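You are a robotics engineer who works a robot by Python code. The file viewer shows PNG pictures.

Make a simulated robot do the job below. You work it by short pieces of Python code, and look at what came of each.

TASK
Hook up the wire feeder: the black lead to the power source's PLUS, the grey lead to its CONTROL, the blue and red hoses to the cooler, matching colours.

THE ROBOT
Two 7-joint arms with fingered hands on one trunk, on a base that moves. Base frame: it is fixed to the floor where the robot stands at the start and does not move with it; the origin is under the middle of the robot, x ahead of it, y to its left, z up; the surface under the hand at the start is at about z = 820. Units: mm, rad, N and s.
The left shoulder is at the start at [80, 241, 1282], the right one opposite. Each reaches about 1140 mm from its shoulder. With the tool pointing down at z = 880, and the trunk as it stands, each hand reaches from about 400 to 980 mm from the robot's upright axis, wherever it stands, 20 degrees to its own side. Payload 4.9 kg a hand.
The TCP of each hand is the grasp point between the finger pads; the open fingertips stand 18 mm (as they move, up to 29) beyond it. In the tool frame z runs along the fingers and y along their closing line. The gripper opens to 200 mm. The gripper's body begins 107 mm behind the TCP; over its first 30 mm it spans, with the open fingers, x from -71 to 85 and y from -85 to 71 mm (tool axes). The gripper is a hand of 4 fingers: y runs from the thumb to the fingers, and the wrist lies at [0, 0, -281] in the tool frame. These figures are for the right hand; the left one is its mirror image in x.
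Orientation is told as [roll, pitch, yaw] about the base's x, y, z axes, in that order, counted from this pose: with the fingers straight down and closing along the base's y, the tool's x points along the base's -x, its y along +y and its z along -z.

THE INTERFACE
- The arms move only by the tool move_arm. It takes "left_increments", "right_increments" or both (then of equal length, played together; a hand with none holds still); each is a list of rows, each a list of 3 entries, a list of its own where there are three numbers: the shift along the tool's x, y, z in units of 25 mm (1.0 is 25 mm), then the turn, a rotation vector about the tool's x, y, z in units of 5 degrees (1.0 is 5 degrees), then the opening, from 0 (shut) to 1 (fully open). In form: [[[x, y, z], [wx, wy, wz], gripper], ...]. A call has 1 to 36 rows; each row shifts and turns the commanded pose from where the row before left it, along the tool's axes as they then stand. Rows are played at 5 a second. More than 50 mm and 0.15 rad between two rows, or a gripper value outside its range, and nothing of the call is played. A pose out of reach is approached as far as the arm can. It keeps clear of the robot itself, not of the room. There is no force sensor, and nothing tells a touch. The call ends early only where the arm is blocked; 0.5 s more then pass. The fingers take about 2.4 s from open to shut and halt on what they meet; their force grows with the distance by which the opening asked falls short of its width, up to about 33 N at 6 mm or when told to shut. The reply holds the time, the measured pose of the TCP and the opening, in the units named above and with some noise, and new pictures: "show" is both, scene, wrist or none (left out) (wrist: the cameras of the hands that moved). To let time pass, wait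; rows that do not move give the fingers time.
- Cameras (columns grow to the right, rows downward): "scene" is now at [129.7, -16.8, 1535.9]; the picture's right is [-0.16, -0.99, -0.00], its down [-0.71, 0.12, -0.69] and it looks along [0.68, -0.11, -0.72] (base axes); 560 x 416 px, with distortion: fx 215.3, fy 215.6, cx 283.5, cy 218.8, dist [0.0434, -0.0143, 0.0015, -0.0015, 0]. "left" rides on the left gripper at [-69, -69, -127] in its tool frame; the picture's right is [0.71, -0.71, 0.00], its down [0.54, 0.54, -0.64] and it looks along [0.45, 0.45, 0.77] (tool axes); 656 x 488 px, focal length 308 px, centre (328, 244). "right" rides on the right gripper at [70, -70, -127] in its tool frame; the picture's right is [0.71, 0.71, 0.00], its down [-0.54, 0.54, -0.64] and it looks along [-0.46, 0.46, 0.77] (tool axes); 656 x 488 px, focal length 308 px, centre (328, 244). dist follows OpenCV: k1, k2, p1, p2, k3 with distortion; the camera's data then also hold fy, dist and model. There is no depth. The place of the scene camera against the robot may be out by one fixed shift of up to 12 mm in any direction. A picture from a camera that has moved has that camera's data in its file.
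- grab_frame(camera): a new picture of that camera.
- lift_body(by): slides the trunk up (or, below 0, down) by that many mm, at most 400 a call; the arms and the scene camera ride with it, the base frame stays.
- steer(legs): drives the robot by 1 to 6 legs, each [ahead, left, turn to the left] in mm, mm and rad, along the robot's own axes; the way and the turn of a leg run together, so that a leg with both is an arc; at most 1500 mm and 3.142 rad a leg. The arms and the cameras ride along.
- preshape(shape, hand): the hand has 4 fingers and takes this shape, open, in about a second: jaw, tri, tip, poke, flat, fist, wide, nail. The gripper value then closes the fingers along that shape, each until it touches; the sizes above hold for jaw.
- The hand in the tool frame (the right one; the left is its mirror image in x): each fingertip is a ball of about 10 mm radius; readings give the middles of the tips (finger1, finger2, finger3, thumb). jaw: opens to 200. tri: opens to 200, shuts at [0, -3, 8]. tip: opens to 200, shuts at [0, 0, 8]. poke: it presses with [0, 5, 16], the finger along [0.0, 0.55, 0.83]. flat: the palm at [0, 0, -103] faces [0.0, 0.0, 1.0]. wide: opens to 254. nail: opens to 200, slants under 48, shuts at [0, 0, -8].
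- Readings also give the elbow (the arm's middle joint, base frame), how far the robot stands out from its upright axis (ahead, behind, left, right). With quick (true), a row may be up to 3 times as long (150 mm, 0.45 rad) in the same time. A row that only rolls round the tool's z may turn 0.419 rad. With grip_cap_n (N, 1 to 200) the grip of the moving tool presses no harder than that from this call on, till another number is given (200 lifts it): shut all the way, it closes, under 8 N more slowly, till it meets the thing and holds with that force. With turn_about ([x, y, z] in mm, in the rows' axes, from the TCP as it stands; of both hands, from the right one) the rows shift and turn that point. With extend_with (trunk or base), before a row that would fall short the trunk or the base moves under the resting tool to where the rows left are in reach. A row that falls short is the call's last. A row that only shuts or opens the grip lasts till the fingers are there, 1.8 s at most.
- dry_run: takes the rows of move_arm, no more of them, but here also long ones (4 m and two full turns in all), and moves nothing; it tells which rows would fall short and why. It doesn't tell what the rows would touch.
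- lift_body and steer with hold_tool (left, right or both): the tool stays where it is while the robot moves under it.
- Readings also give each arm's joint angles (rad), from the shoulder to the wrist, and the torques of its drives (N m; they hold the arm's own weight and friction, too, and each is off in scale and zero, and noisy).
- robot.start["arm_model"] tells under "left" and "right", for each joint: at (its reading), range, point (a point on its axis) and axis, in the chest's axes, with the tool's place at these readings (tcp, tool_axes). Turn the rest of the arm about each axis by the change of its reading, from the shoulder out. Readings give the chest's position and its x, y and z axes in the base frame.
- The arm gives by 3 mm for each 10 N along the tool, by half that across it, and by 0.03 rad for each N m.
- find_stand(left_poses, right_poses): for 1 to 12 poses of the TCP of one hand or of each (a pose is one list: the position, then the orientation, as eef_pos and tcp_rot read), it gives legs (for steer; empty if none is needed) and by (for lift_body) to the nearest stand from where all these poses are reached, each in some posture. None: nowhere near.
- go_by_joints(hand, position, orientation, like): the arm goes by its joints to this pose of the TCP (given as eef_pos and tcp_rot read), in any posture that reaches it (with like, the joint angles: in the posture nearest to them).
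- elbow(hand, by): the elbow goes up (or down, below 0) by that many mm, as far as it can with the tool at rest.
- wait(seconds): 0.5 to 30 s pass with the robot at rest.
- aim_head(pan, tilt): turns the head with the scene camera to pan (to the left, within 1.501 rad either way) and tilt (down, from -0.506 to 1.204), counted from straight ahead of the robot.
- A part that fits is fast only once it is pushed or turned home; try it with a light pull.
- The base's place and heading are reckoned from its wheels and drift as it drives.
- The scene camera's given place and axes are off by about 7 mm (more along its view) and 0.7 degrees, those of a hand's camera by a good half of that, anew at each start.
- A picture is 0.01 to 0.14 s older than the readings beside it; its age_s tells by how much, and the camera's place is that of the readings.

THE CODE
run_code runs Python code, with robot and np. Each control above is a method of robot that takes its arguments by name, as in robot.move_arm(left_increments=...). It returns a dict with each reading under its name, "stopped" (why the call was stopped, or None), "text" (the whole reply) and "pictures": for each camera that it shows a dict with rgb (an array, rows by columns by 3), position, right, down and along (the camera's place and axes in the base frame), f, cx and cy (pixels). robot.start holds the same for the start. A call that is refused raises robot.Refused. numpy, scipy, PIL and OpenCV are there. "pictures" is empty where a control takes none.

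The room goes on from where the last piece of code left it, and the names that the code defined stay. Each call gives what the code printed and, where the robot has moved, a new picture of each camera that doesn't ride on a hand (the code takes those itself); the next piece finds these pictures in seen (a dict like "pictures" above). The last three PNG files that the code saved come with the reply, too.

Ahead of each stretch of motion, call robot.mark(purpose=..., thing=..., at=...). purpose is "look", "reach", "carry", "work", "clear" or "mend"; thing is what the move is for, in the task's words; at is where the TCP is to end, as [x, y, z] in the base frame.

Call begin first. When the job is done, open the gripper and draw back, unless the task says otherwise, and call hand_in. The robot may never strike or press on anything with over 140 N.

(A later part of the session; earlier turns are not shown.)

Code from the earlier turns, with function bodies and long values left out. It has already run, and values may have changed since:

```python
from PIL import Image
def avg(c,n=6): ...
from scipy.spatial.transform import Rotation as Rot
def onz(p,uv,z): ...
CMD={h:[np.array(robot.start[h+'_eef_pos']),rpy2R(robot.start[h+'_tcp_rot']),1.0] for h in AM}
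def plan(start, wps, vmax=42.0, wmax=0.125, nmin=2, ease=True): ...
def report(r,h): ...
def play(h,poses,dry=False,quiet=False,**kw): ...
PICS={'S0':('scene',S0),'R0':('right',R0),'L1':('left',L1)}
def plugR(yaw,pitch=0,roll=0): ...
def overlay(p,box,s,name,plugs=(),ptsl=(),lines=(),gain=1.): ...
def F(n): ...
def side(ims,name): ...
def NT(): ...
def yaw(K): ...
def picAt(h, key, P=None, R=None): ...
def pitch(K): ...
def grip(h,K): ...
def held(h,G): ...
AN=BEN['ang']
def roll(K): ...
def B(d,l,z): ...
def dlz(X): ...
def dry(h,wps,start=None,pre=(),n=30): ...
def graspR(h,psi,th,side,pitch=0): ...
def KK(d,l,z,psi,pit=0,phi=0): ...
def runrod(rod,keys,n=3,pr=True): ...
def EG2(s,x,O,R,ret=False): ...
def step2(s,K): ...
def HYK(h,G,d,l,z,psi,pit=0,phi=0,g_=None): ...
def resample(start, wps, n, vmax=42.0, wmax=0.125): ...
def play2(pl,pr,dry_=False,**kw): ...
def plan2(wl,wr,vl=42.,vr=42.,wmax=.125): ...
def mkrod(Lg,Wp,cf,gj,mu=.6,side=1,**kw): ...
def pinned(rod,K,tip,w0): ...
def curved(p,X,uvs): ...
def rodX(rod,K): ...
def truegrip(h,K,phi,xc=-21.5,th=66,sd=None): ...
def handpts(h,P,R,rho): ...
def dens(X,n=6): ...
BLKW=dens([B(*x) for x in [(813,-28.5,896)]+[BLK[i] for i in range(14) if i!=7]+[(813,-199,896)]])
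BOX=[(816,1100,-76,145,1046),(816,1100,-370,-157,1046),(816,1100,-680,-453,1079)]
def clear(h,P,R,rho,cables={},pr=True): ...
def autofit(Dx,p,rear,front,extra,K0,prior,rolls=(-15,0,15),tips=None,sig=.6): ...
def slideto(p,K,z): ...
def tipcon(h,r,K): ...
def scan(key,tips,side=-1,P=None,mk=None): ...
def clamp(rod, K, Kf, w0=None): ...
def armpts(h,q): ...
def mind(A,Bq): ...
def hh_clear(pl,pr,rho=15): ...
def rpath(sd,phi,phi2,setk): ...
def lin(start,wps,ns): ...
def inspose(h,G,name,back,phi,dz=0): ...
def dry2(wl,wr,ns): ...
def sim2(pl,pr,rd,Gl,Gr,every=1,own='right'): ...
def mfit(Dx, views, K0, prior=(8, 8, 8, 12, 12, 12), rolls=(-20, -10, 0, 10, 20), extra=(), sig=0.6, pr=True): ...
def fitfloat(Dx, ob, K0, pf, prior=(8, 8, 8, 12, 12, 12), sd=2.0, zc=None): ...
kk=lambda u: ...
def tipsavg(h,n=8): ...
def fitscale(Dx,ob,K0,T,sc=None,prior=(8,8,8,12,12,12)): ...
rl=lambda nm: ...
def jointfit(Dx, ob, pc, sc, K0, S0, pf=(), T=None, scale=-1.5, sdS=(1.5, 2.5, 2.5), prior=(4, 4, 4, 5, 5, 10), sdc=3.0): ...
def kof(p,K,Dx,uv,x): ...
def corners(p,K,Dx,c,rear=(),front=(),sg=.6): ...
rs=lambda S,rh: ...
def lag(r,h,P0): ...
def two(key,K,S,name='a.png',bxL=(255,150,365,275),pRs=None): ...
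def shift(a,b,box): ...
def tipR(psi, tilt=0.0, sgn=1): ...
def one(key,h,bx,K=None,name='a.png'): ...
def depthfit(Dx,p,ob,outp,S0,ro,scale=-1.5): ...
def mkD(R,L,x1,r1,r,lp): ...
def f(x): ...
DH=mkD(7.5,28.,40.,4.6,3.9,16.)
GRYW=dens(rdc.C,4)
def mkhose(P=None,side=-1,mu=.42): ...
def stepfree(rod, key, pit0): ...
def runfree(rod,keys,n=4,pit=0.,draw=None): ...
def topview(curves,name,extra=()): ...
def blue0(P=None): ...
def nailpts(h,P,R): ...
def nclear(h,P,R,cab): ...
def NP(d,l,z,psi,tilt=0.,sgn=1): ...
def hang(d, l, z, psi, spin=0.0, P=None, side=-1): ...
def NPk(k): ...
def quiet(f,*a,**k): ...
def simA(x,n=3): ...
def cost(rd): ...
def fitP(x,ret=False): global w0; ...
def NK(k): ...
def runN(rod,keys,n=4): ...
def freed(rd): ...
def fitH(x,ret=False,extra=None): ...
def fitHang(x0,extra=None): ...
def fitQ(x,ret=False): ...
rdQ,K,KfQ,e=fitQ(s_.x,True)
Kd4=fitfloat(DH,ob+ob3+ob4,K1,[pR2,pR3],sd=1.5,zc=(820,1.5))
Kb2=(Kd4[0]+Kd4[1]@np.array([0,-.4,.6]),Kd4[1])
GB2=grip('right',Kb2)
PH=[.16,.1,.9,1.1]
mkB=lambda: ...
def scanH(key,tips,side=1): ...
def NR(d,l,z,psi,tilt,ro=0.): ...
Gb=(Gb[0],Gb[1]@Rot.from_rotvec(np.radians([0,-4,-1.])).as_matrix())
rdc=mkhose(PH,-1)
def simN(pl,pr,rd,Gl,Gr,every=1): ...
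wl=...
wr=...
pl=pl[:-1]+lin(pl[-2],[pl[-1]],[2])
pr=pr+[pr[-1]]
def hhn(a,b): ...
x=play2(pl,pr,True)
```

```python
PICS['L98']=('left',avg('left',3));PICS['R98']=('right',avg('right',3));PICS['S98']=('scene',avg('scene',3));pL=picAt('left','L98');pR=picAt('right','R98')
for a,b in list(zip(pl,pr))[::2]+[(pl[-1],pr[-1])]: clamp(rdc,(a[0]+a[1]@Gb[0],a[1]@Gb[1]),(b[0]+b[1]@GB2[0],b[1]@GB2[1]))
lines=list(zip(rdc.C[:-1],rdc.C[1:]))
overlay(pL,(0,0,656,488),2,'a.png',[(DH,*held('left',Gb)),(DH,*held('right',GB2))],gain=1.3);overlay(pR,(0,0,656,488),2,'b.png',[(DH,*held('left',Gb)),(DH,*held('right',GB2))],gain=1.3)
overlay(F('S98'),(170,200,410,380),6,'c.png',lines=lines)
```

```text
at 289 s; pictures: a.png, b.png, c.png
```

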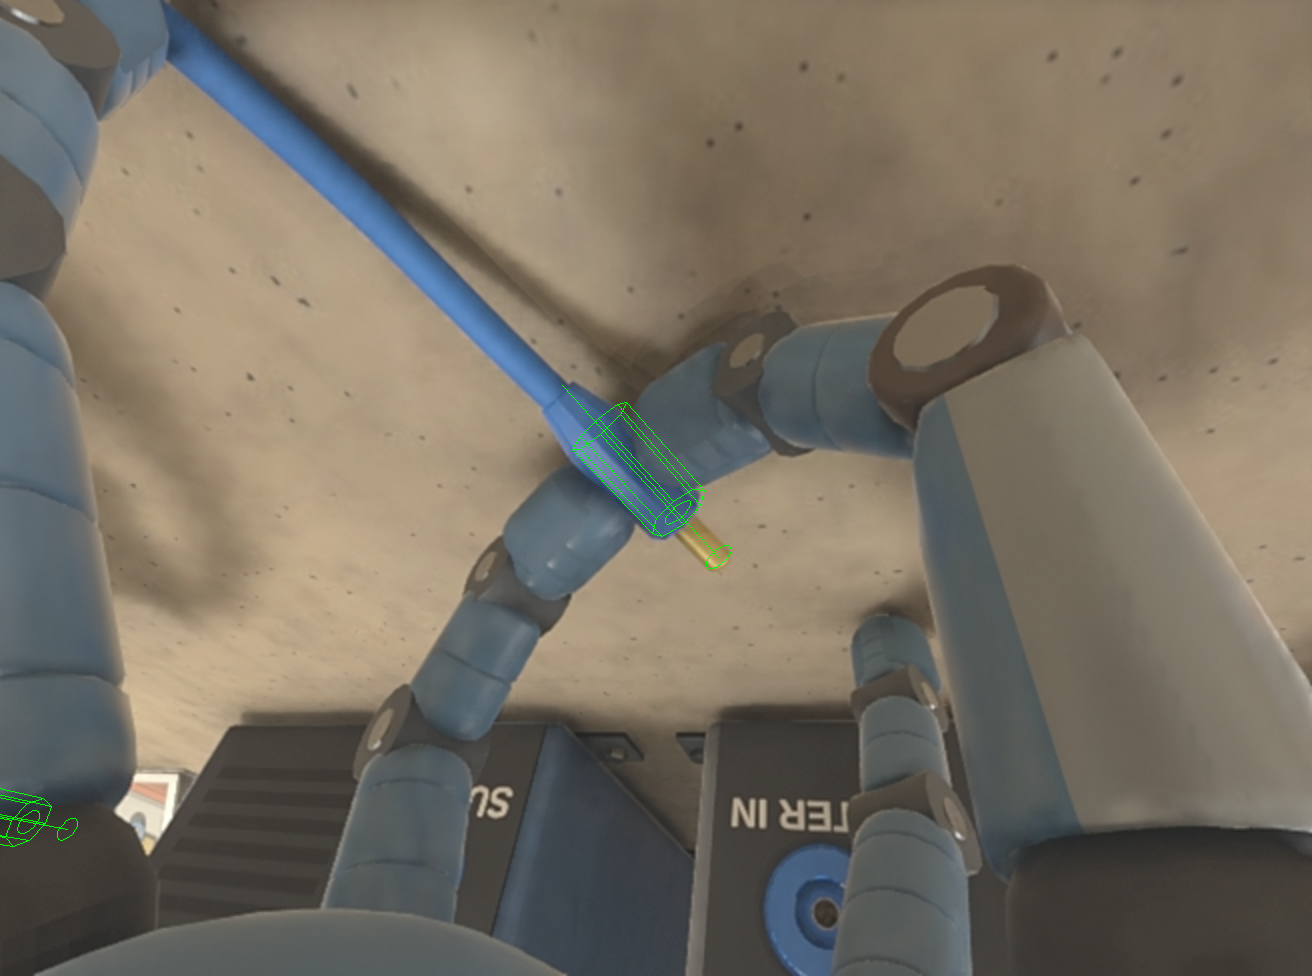

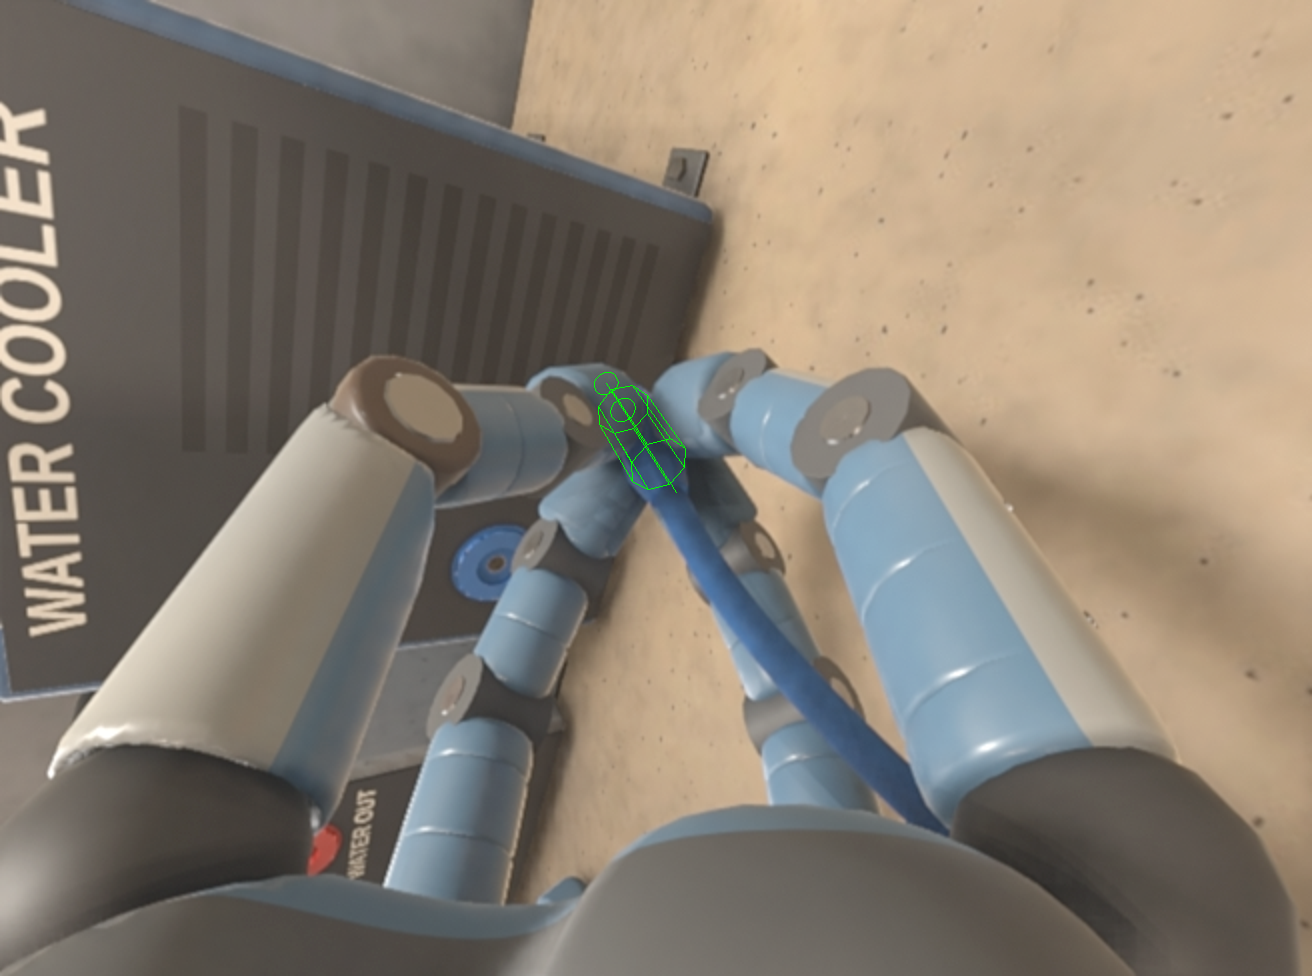

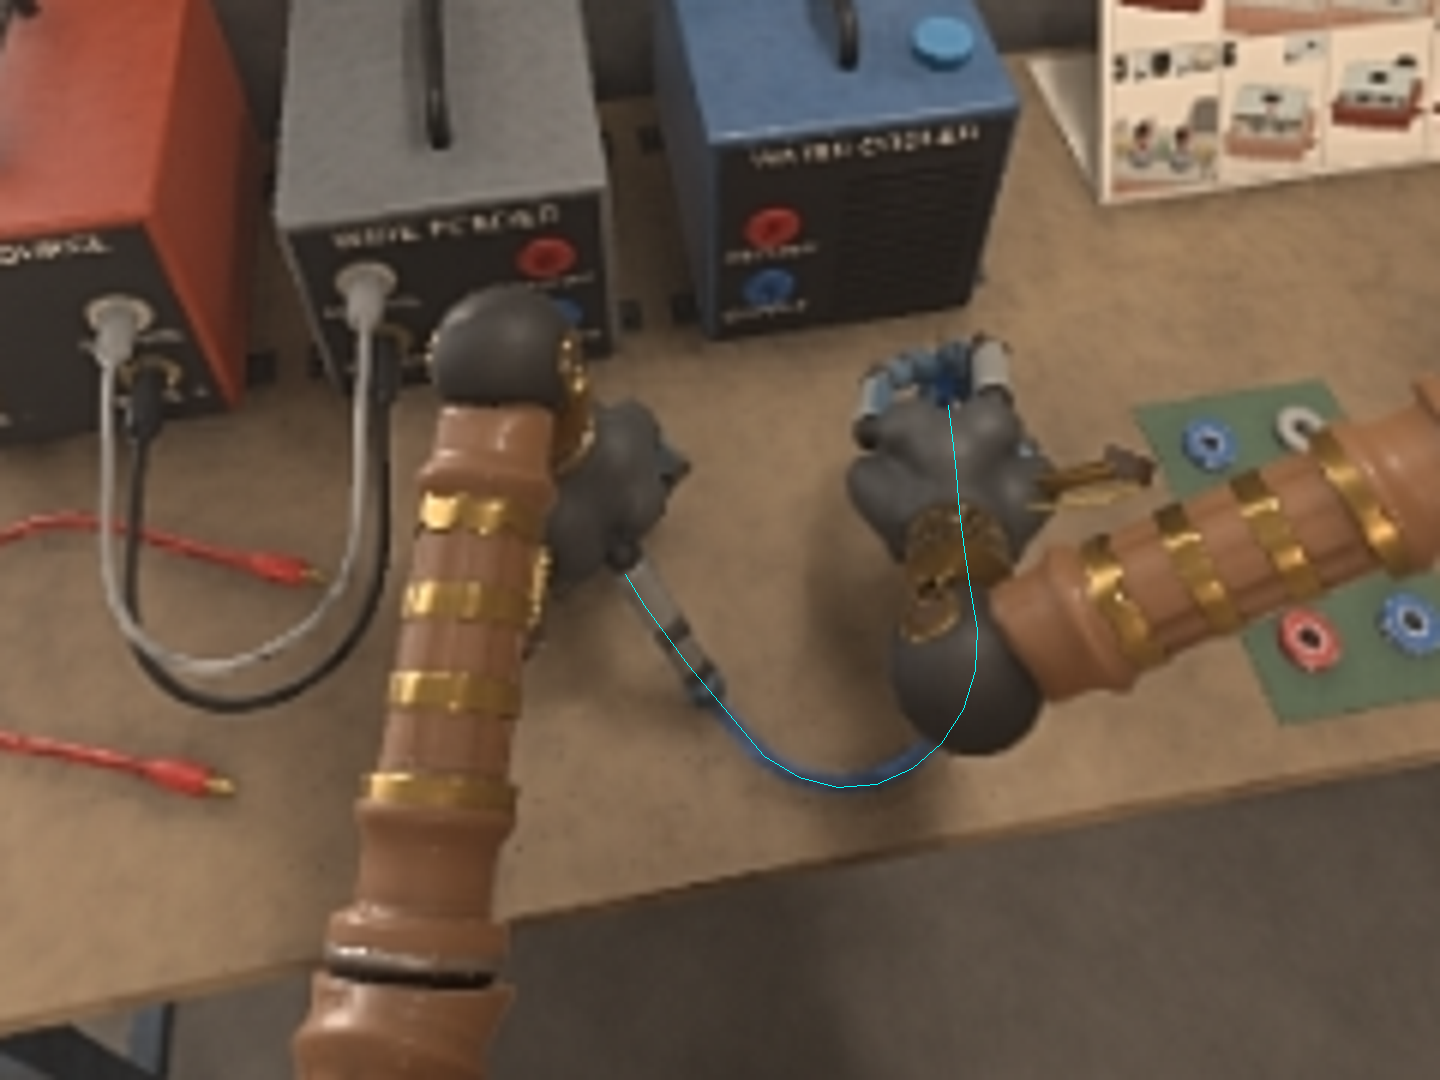

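```python
import inspect
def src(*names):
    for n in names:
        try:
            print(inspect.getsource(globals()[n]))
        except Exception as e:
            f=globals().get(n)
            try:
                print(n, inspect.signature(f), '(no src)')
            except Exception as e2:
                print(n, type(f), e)
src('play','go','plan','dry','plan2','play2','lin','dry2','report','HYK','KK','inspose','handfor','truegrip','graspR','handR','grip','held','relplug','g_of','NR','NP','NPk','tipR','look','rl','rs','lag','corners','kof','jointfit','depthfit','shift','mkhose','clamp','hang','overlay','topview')
print(CMD)
```

```text
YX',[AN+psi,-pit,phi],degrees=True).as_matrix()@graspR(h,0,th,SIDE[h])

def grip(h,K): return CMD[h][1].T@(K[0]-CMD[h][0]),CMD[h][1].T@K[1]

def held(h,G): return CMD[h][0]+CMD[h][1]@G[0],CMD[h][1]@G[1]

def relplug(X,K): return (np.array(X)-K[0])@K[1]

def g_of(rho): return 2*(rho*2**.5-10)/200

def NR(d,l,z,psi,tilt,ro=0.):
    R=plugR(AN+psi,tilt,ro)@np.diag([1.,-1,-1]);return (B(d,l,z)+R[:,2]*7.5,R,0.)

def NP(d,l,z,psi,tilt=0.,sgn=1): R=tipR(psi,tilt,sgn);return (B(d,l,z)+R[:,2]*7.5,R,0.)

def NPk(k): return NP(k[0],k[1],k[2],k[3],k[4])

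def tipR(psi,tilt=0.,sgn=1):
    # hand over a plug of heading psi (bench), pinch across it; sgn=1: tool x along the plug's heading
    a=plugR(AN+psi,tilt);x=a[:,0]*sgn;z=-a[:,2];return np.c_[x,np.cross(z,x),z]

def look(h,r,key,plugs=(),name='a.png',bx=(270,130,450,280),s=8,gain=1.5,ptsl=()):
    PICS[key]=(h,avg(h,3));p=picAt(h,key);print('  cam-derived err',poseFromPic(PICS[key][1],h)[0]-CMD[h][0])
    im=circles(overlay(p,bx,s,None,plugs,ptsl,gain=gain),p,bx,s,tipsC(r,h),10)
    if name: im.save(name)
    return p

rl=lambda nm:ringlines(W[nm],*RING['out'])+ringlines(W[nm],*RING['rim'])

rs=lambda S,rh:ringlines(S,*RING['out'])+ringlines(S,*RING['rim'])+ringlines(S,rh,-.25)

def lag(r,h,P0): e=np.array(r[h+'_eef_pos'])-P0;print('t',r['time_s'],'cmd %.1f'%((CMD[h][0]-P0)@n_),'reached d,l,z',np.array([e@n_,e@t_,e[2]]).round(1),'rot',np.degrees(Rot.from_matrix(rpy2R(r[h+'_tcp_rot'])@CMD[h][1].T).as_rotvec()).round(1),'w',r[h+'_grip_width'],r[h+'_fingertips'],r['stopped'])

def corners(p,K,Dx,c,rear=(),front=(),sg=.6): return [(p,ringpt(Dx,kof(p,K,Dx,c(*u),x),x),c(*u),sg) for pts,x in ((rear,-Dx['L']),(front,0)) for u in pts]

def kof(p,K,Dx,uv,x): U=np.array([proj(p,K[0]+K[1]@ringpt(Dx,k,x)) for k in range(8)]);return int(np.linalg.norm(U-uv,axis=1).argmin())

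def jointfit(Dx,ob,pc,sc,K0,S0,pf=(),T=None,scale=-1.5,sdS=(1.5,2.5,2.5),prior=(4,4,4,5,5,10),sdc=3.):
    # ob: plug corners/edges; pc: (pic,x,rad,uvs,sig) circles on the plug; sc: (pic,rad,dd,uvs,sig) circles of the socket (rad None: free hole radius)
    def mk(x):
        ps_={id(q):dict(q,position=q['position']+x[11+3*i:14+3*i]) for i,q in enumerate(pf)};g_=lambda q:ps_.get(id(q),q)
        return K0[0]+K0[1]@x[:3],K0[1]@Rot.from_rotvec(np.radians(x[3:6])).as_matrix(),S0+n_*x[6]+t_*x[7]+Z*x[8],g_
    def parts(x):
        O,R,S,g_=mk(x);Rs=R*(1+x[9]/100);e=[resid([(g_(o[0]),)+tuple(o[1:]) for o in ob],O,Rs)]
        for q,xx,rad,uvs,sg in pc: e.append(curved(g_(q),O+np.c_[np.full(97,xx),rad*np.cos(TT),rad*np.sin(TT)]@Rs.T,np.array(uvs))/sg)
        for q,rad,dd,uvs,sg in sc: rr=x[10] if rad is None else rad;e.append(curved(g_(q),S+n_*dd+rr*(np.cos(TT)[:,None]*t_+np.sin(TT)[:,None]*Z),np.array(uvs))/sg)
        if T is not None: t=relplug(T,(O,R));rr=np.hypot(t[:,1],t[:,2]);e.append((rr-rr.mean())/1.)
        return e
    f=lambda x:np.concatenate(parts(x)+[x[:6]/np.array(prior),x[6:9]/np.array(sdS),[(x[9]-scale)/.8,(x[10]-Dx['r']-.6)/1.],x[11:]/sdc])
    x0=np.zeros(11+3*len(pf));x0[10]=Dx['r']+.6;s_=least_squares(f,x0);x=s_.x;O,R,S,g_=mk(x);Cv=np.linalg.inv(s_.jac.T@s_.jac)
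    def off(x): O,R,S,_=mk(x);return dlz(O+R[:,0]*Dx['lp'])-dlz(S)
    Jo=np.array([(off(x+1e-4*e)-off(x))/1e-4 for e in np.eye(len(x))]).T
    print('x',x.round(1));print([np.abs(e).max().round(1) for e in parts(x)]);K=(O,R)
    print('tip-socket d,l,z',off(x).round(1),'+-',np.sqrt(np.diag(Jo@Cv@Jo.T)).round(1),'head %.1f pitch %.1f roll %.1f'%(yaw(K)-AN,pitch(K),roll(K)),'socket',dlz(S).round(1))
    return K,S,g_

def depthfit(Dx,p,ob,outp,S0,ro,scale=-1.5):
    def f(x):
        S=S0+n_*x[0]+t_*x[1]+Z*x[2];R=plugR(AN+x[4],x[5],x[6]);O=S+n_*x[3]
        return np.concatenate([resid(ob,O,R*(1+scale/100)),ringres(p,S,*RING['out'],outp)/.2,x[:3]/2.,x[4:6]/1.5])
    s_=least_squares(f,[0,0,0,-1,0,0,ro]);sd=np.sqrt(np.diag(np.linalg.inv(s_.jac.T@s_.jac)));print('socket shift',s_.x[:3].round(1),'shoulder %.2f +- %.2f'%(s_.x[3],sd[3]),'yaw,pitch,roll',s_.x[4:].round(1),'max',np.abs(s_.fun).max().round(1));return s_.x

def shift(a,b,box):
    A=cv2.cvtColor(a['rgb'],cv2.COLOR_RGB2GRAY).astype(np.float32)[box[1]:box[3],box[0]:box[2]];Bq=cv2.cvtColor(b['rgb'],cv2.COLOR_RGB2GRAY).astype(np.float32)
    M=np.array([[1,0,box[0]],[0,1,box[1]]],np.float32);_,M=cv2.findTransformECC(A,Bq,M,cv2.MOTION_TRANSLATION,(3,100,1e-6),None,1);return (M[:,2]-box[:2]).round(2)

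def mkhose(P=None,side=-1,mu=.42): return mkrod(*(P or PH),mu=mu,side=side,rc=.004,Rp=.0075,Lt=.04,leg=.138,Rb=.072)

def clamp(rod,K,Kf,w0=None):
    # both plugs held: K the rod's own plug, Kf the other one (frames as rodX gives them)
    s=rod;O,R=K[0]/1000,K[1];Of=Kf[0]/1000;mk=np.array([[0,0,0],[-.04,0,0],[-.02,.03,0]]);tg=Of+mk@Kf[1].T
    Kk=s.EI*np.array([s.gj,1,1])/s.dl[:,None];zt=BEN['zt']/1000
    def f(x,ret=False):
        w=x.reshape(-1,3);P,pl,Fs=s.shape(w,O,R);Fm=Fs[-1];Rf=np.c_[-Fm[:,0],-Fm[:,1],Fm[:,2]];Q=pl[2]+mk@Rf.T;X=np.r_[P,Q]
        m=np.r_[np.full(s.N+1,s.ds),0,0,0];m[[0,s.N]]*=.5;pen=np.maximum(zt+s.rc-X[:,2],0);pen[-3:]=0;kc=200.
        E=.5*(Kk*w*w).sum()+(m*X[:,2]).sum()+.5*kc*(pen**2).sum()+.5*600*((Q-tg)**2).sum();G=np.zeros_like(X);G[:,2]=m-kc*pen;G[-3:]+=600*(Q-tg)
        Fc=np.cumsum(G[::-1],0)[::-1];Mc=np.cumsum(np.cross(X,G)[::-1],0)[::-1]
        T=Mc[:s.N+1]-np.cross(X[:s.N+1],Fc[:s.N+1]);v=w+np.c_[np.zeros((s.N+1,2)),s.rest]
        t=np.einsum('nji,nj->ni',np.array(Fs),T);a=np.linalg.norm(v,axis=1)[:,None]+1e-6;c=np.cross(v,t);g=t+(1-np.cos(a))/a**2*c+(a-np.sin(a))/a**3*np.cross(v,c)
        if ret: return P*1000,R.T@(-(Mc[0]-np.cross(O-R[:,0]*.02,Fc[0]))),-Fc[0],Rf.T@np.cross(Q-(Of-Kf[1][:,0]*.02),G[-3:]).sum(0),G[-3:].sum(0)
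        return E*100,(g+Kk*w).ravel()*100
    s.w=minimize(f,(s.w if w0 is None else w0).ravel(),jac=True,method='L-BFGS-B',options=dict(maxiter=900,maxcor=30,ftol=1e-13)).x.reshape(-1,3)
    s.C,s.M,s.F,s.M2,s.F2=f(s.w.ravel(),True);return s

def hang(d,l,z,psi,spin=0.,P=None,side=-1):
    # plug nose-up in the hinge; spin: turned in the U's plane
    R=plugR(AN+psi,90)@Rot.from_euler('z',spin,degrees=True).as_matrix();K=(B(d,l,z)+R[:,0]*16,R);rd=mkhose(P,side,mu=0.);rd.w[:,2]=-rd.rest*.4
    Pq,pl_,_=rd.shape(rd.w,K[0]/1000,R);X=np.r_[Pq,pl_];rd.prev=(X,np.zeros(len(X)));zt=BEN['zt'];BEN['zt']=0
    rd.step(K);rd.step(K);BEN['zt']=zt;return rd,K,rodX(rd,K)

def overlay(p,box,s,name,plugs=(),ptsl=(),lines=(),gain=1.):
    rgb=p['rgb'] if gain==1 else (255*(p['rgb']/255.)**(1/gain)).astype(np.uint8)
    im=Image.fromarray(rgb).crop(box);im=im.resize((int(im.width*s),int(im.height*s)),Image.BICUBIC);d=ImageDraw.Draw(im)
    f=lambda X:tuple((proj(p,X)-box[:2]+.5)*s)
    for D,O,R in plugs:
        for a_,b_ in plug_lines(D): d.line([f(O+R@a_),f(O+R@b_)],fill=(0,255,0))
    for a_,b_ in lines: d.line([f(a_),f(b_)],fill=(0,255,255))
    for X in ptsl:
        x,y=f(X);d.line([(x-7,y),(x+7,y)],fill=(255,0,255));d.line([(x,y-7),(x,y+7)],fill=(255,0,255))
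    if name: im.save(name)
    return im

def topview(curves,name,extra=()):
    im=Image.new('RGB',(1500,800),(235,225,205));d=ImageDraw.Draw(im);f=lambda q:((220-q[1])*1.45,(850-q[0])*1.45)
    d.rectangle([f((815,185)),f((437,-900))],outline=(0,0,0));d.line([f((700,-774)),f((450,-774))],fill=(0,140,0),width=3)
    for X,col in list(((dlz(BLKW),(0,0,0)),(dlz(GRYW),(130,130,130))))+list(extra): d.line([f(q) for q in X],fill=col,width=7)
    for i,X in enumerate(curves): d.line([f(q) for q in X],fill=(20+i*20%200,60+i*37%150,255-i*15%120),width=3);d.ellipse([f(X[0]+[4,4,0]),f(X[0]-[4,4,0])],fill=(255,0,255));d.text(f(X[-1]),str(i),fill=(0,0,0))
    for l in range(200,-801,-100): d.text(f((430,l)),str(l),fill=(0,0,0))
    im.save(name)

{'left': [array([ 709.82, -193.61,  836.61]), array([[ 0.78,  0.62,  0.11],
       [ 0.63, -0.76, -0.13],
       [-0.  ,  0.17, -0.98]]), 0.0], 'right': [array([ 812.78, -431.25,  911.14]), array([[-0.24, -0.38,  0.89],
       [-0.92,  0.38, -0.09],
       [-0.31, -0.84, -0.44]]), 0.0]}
at 289 s; pictures: none, as the robot has not moved
```

```python
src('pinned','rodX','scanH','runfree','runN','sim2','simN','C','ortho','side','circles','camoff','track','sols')
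robot_s=robot.grab_frame(camera='scene')
print(robot_s.keys())
Image.fromarray(robot_s['pictures']['scene']['rgb']).resize((1400,1040),Image.BICUBIC).save('a.png')
```

```text
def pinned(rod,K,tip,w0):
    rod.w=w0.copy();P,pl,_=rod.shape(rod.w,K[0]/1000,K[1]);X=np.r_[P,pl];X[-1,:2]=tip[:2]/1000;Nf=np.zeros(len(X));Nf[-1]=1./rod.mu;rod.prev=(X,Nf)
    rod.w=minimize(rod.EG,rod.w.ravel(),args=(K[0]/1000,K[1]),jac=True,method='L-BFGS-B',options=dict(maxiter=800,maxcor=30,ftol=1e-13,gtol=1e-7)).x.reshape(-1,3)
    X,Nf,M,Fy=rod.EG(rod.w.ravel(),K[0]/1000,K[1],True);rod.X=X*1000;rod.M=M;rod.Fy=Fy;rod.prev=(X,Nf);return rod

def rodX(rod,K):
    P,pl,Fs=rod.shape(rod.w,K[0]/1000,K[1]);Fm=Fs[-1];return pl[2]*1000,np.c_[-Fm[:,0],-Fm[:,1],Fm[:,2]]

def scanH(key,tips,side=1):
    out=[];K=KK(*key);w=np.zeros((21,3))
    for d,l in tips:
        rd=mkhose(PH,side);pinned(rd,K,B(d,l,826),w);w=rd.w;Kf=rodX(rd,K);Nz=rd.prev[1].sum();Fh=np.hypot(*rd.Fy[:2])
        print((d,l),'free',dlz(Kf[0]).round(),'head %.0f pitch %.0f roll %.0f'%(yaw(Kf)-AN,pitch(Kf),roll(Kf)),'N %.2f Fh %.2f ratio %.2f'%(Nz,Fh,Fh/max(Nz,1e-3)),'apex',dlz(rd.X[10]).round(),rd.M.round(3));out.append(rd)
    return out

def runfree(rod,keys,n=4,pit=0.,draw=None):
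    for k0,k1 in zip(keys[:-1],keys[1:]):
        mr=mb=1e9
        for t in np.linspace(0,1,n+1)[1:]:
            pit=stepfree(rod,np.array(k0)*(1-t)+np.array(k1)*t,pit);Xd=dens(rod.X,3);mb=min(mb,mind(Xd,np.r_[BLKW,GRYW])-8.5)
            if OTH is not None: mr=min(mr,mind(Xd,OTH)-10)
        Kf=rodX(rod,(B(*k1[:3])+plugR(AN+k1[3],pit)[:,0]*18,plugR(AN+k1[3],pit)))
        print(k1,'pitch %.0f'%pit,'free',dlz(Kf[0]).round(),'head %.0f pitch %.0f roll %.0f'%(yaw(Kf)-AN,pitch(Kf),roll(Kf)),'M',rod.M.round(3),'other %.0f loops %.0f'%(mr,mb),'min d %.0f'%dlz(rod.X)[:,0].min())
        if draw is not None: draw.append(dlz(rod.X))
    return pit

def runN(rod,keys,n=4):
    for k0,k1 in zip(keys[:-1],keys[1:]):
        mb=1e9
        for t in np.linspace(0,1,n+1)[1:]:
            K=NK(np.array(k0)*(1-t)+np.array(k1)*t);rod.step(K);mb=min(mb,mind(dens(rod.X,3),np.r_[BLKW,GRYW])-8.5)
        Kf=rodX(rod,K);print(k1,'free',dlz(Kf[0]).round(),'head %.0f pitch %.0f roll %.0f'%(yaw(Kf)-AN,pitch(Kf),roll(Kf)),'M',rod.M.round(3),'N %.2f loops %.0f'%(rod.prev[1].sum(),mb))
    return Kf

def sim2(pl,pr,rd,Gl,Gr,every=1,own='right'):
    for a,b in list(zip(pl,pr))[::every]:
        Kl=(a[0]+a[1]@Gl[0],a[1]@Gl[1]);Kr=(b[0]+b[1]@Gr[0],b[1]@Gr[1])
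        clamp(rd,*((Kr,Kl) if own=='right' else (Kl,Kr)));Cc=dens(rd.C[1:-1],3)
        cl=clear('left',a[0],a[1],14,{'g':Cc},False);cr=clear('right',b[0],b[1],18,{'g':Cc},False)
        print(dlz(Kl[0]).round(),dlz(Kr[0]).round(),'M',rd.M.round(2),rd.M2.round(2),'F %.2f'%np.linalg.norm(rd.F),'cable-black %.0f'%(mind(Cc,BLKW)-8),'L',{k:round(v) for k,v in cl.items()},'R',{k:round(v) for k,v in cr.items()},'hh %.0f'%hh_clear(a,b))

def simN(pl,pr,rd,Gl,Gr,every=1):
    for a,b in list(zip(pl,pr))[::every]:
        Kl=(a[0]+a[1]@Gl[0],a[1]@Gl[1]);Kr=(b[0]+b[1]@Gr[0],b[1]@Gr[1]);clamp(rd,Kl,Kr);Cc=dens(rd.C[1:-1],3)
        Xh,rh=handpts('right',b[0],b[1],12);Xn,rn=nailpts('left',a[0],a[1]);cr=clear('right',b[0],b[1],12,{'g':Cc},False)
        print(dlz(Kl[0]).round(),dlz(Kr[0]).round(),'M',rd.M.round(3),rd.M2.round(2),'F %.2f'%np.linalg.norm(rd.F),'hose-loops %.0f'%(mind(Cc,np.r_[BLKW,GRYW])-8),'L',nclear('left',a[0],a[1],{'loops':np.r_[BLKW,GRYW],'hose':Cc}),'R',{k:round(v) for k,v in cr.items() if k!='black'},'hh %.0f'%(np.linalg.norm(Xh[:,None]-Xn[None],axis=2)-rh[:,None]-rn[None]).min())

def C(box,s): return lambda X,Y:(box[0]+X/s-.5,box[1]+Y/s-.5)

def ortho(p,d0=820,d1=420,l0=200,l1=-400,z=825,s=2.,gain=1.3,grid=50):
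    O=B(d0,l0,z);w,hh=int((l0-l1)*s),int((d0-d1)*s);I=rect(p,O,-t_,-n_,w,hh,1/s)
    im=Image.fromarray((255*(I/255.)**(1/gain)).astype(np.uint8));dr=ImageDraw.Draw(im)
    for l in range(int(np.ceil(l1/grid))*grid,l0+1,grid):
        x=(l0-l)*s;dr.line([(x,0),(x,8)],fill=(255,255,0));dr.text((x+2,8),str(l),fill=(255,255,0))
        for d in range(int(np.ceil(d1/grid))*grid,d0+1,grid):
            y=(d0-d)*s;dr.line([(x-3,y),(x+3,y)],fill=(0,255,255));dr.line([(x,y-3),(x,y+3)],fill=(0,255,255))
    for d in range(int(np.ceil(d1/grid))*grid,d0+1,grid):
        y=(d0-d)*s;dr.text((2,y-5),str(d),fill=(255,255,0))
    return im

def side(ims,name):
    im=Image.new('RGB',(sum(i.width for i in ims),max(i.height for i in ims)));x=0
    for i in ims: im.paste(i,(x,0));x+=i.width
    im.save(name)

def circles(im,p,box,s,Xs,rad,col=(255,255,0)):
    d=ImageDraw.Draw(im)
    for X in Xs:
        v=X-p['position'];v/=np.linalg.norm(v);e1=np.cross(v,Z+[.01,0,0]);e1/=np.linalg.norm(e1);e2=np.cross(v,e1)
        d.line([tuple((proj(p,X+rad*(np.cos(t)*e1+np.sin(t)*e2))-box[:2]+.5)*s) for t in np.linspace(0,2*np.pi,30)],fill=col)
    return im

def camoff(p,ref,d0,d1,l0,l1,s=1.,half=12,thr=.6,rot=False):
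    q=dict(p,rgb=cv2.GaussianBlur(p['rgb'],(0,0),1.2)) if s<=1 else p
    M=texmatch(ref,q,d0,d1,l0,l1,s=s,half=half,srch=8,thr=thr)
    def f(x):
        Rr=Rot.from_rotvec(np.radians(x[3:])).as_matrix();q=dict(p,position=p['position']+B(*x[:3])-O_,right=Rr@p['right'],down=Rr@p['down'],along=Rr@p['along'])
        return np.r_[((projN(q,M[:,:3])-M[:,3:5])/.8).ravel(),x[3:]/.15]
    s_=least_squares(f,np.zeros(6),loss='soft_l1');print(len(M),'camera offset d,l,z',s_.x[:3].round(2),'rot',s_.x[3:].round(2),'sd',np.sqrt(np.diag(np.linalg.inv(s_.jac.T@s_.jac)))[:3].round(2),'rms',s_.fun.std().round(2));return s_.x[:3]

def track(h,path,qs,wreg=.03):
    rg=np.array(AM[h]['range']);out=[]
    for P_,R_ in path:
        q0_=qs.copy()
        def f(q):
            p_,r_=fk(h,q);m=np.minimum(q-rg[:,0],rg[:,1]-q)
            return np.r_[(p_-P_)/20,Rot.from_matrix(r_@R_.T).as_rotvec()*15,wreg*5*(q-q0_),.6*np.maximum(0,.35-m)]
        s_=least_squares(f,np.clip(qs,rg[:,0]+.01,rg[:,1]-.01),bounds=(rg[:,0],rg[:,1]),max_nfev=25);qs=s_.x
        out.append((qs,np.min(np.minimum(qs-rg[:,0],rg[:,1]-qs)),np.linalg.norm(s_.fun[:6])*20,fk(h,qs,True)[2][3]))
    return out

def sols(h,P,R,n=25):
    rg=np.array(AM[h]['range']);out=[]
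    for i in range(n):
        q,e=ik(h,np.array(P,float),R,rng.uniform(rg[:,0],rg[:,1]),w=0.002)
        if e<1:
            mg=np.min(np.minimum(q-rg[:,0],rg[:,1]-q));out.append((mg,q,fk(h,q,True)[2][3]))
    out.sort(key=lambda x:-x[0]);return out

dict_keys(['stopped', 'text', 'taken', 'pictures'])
at 292 s; pictures: a.png
```

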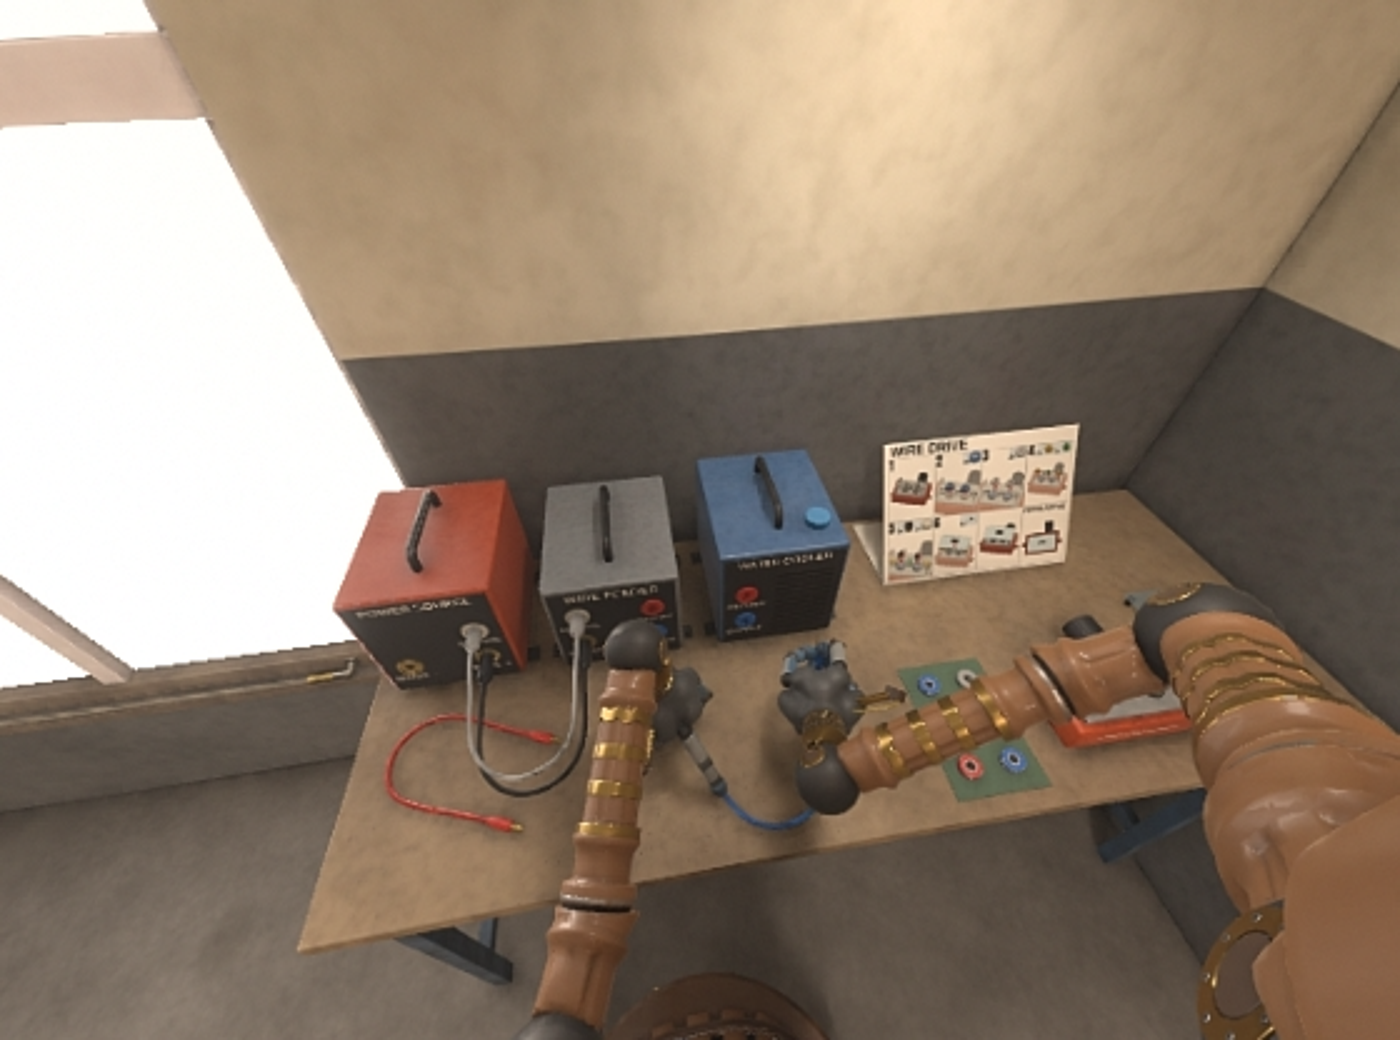

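```python
print(BOX)
w1=NR(648,-350,880,26,0,-8);w1=(w1[0],w1[1],.22)
w2=NR(622,-335,1005,30,0,0);w2=(w2[0],w2[1],.3)
for w in (w1,w2): print(nclear('left',w[0],w[1],{'loops':np.r_[BLKW,GRYW]}), hhn(w,CMD['right']))
print(clear('left',w2[0],w2[1],85,{'grey':GRYW}))
st=(CMD['left'][0],CMD['left'][1],.22)
ps=dry('left',[w1,w2],start=st)
```

```text
[(816, 1100, -76, 145, 1046), (816, 1100, -370, -157, 1046), (816, 1100, -680, -453, 1079)]
{'bench': 42, 'loops': 82} 111.11764620779223
{'bench': 166, 'loops': 64} 86.01101963371542
{'bench': 158.5, 'box': 79.9, 'grey': 66.4, 'black': 102.3}
{'bench': np.float64(158.53242414012766), 'box': np.float64(79.89668593171496), 'grey': np.float64(66.38025864931448), 'black': np.float64(102.3074912804863)}
4 ['every row is in reach']
at 295 s; pictures: scene
```

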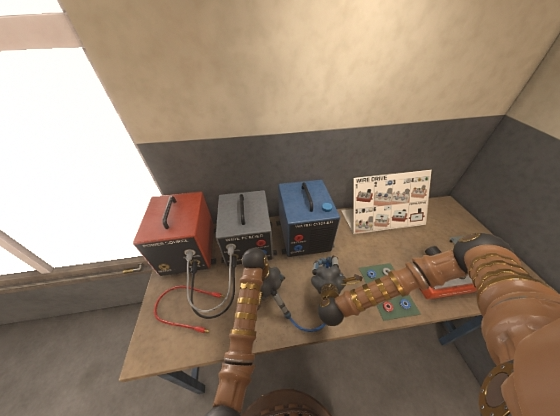

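```python
robot.mark(purpose='clear',thing='blue hose',at=[float(v) for v in w2[0]])
r=play('left',[st]+plan(st,[w1,w2]))
r=robot.preshape(shape='jaw',hand='left');CMD['left'][2]=1.
report(r,'left');report(r,'right')
```

```text
left t 298.8 stopped None pos [ 678.4 -185.8  999.7] err [ 0.08 -1.45  2.2 ] rot err deg [0.2  0.03 0.32] w 58.4
  q [-1.484, 0.654, 1.321, 1.95, -0.717, -2.016, -1.175] elbow [301.8, -296.7, 1130.4] chest z 1479.9
  tips [[-146.1, -0.2, -12.4], [-1.0, 39.8, 0.0], [143.8, 0.8, -11.2], [0.1, -40.7, 0.3]]
left t 299.8 stopped None pos [ 678.4 -185.8  999.6] err [ 0.08 -1.45  2.1 ] rot err deg [ 0.12 -0.04  0.32] w 191.0
  q [-1.484, 0.654, 1.321, 1.951, -0.716, -2.016, -1.175] elbow [301.8, -296.7, 1130.4] chest z 1479.8
  tips [[-111.2, 0.5, 7.6], [0.1, 107.9, 8.7], [109.3, -0.2, 8.3], [-0.5, -106.7, 9.0]]
right t 299.8 stopped None pos [ 813.8 -430.9  912.3] err [1.02 0.35 1.16] rot err deg [-0.07 -0.08  0.18] w 12.7
  q [0.878, 1.18, -2.525, 2.016, -0.33, -1.62, -0.579] elbow [621.6, -736.1, 1280.4] chest z 1479.8
  tips [[16.3, 0.2, 7.8], [-0.3, 14.0, 8.5], [-13.7, -0.4, 8.3], [0.3, -14.2, 7.5]]
at 300 s; pictures: scene
```

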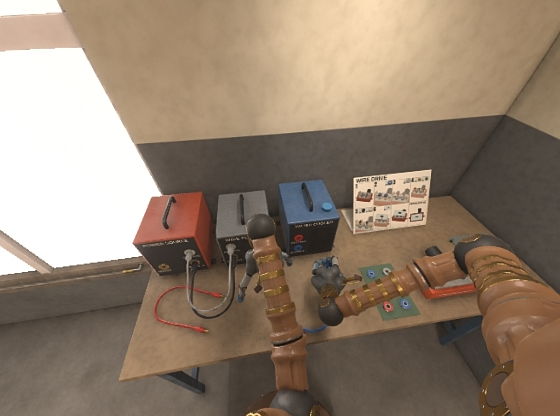

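```python
PICS['L99']=('left',avg('left',3));PICS['R99']=('right',avg('right',3));PICS['S99']=('scene',avg('scene',4))
pL=picAt('left','L99');pR=picAt('right','R99')
side([Image.fromarray(pL['rgb']),Image.fromarray(pR['rgb'])],'a.png')
Image.fromarray(PICS['S99'][1]['rgb']).crop((180,200,400,370)).resize((1320,1020),Image.BICUBIC).save('b.png')
```

```text
at 300 s; pictures: a.png, b.png
```

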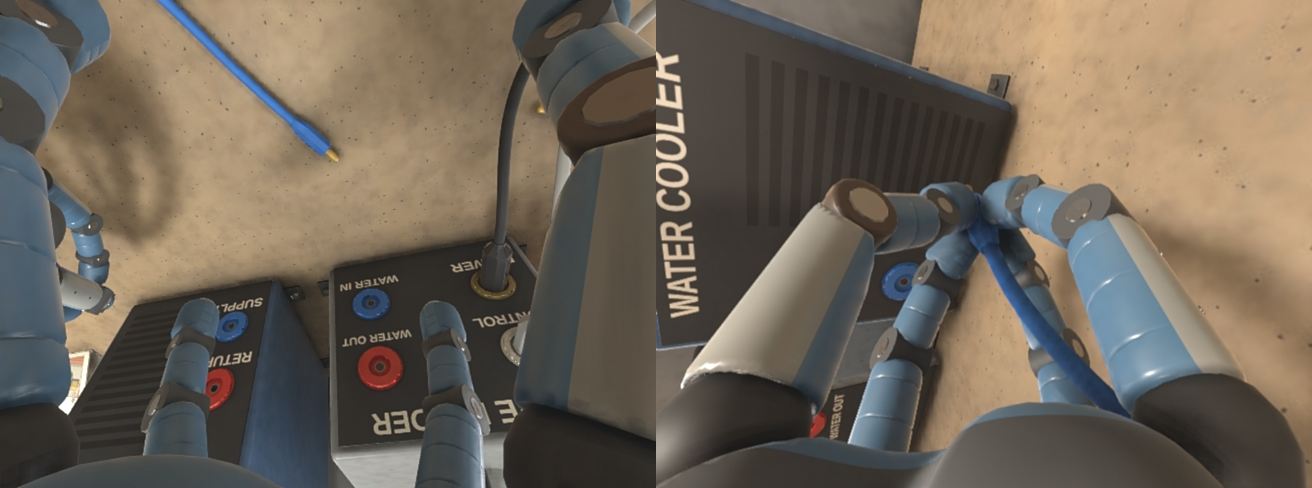

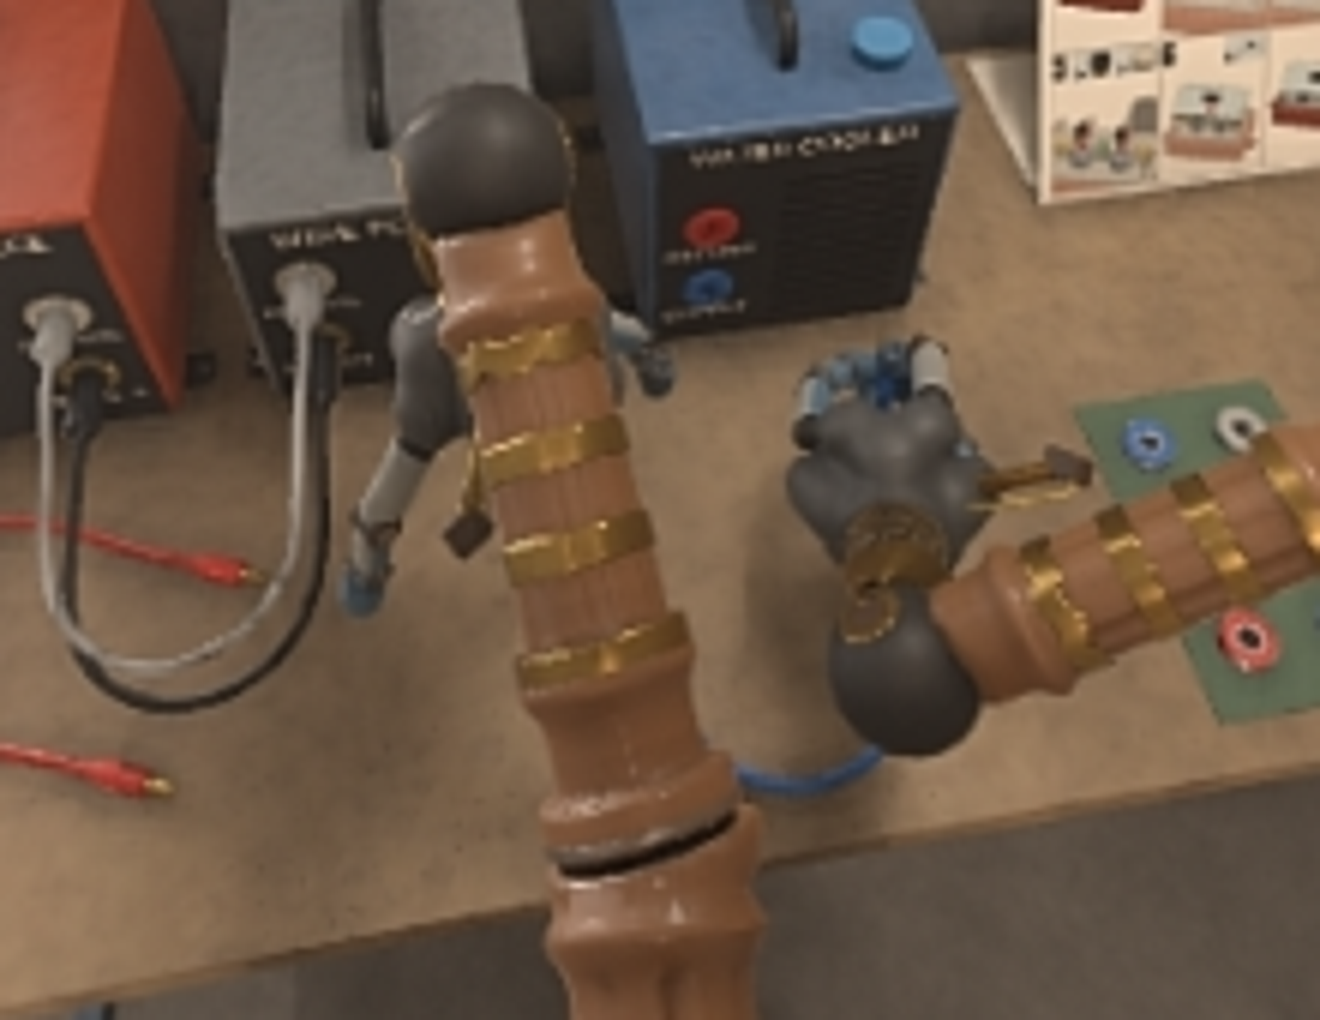

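```python
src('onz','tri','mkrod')
print(dlz(onz(pL,(339,160),825)),dlz(onz(pL,(298,121),828.5)),dlz(onz(pL,(170,5),826)))
K2=held('right',GB2);print(dlz(K2[0]),yaw(K2)-AN,pitch(K2),roll(K2))
print(type(rdc), [k for k in vars(rdc)])
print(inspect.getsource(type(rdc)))
```

```text
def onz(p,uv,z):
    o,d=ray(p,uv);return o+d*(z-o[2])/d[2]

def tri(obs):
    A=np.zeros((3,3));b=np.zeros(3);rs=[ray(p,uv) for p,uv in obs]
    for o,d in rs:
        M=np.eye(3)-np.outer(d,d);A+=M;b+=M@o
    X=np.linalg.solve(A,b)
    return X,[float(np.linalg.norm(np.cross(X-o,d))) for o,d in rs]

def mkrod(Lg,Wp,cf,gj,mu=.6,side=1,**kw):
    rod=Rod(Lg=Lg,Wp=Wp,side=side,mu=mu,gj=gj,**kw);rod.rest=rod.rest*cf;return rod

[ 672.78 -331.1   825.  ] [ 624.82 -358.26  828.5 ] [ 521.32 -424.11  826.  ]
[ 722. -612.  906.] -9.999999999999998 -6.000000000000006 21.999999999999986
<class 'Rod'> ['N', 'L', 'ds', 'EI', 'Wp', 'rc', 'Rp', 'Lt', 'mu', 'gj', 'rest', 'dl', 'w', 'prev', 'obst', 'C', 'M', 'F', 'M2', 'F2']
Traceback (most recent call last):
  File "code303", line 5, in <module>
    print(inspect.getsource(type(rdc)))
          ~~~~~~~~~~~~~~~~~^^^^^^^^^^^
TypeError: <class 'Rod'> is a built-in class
at 300 s; pictures: none, as the robot has not moved
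```

```python
rd=mkhose(PH,1);w0=np.zeros((21,3))
pinned(rd,K2,B(672.8,-331,826),w0);Kf=rodX(rd,K2)
print(dlz(Kf[0]),yaw(Kf)-AN,pitch(Kf),roll(Kf),rd.prev[1].sum(),rd.Fy)
print(dlz(rd.X).round()[::3])
overlay(pL,(0,0,656,488),2,'a.png',ptsl=rd.X)
```

```text
[ 662.79 -337.61  828.43] 33.404336656881796 0.7074685416913773 -17.5098120297916 0.2997095525162141 [-0.01  0.   -0.3 ]
[[ 683. -605.  910.]
 [ 610. -594.  899.]
 [ 541. -592.  868.]
 [ 485. -554.  840.]
 [ 475. -483.  826.]
 [ 524. -428.  826.]
 [ 587. -387.  827.]
 [ 639. -353.  828.]
 [ 673. -331.  829.]]
at 300 s; pictures: a.png
```

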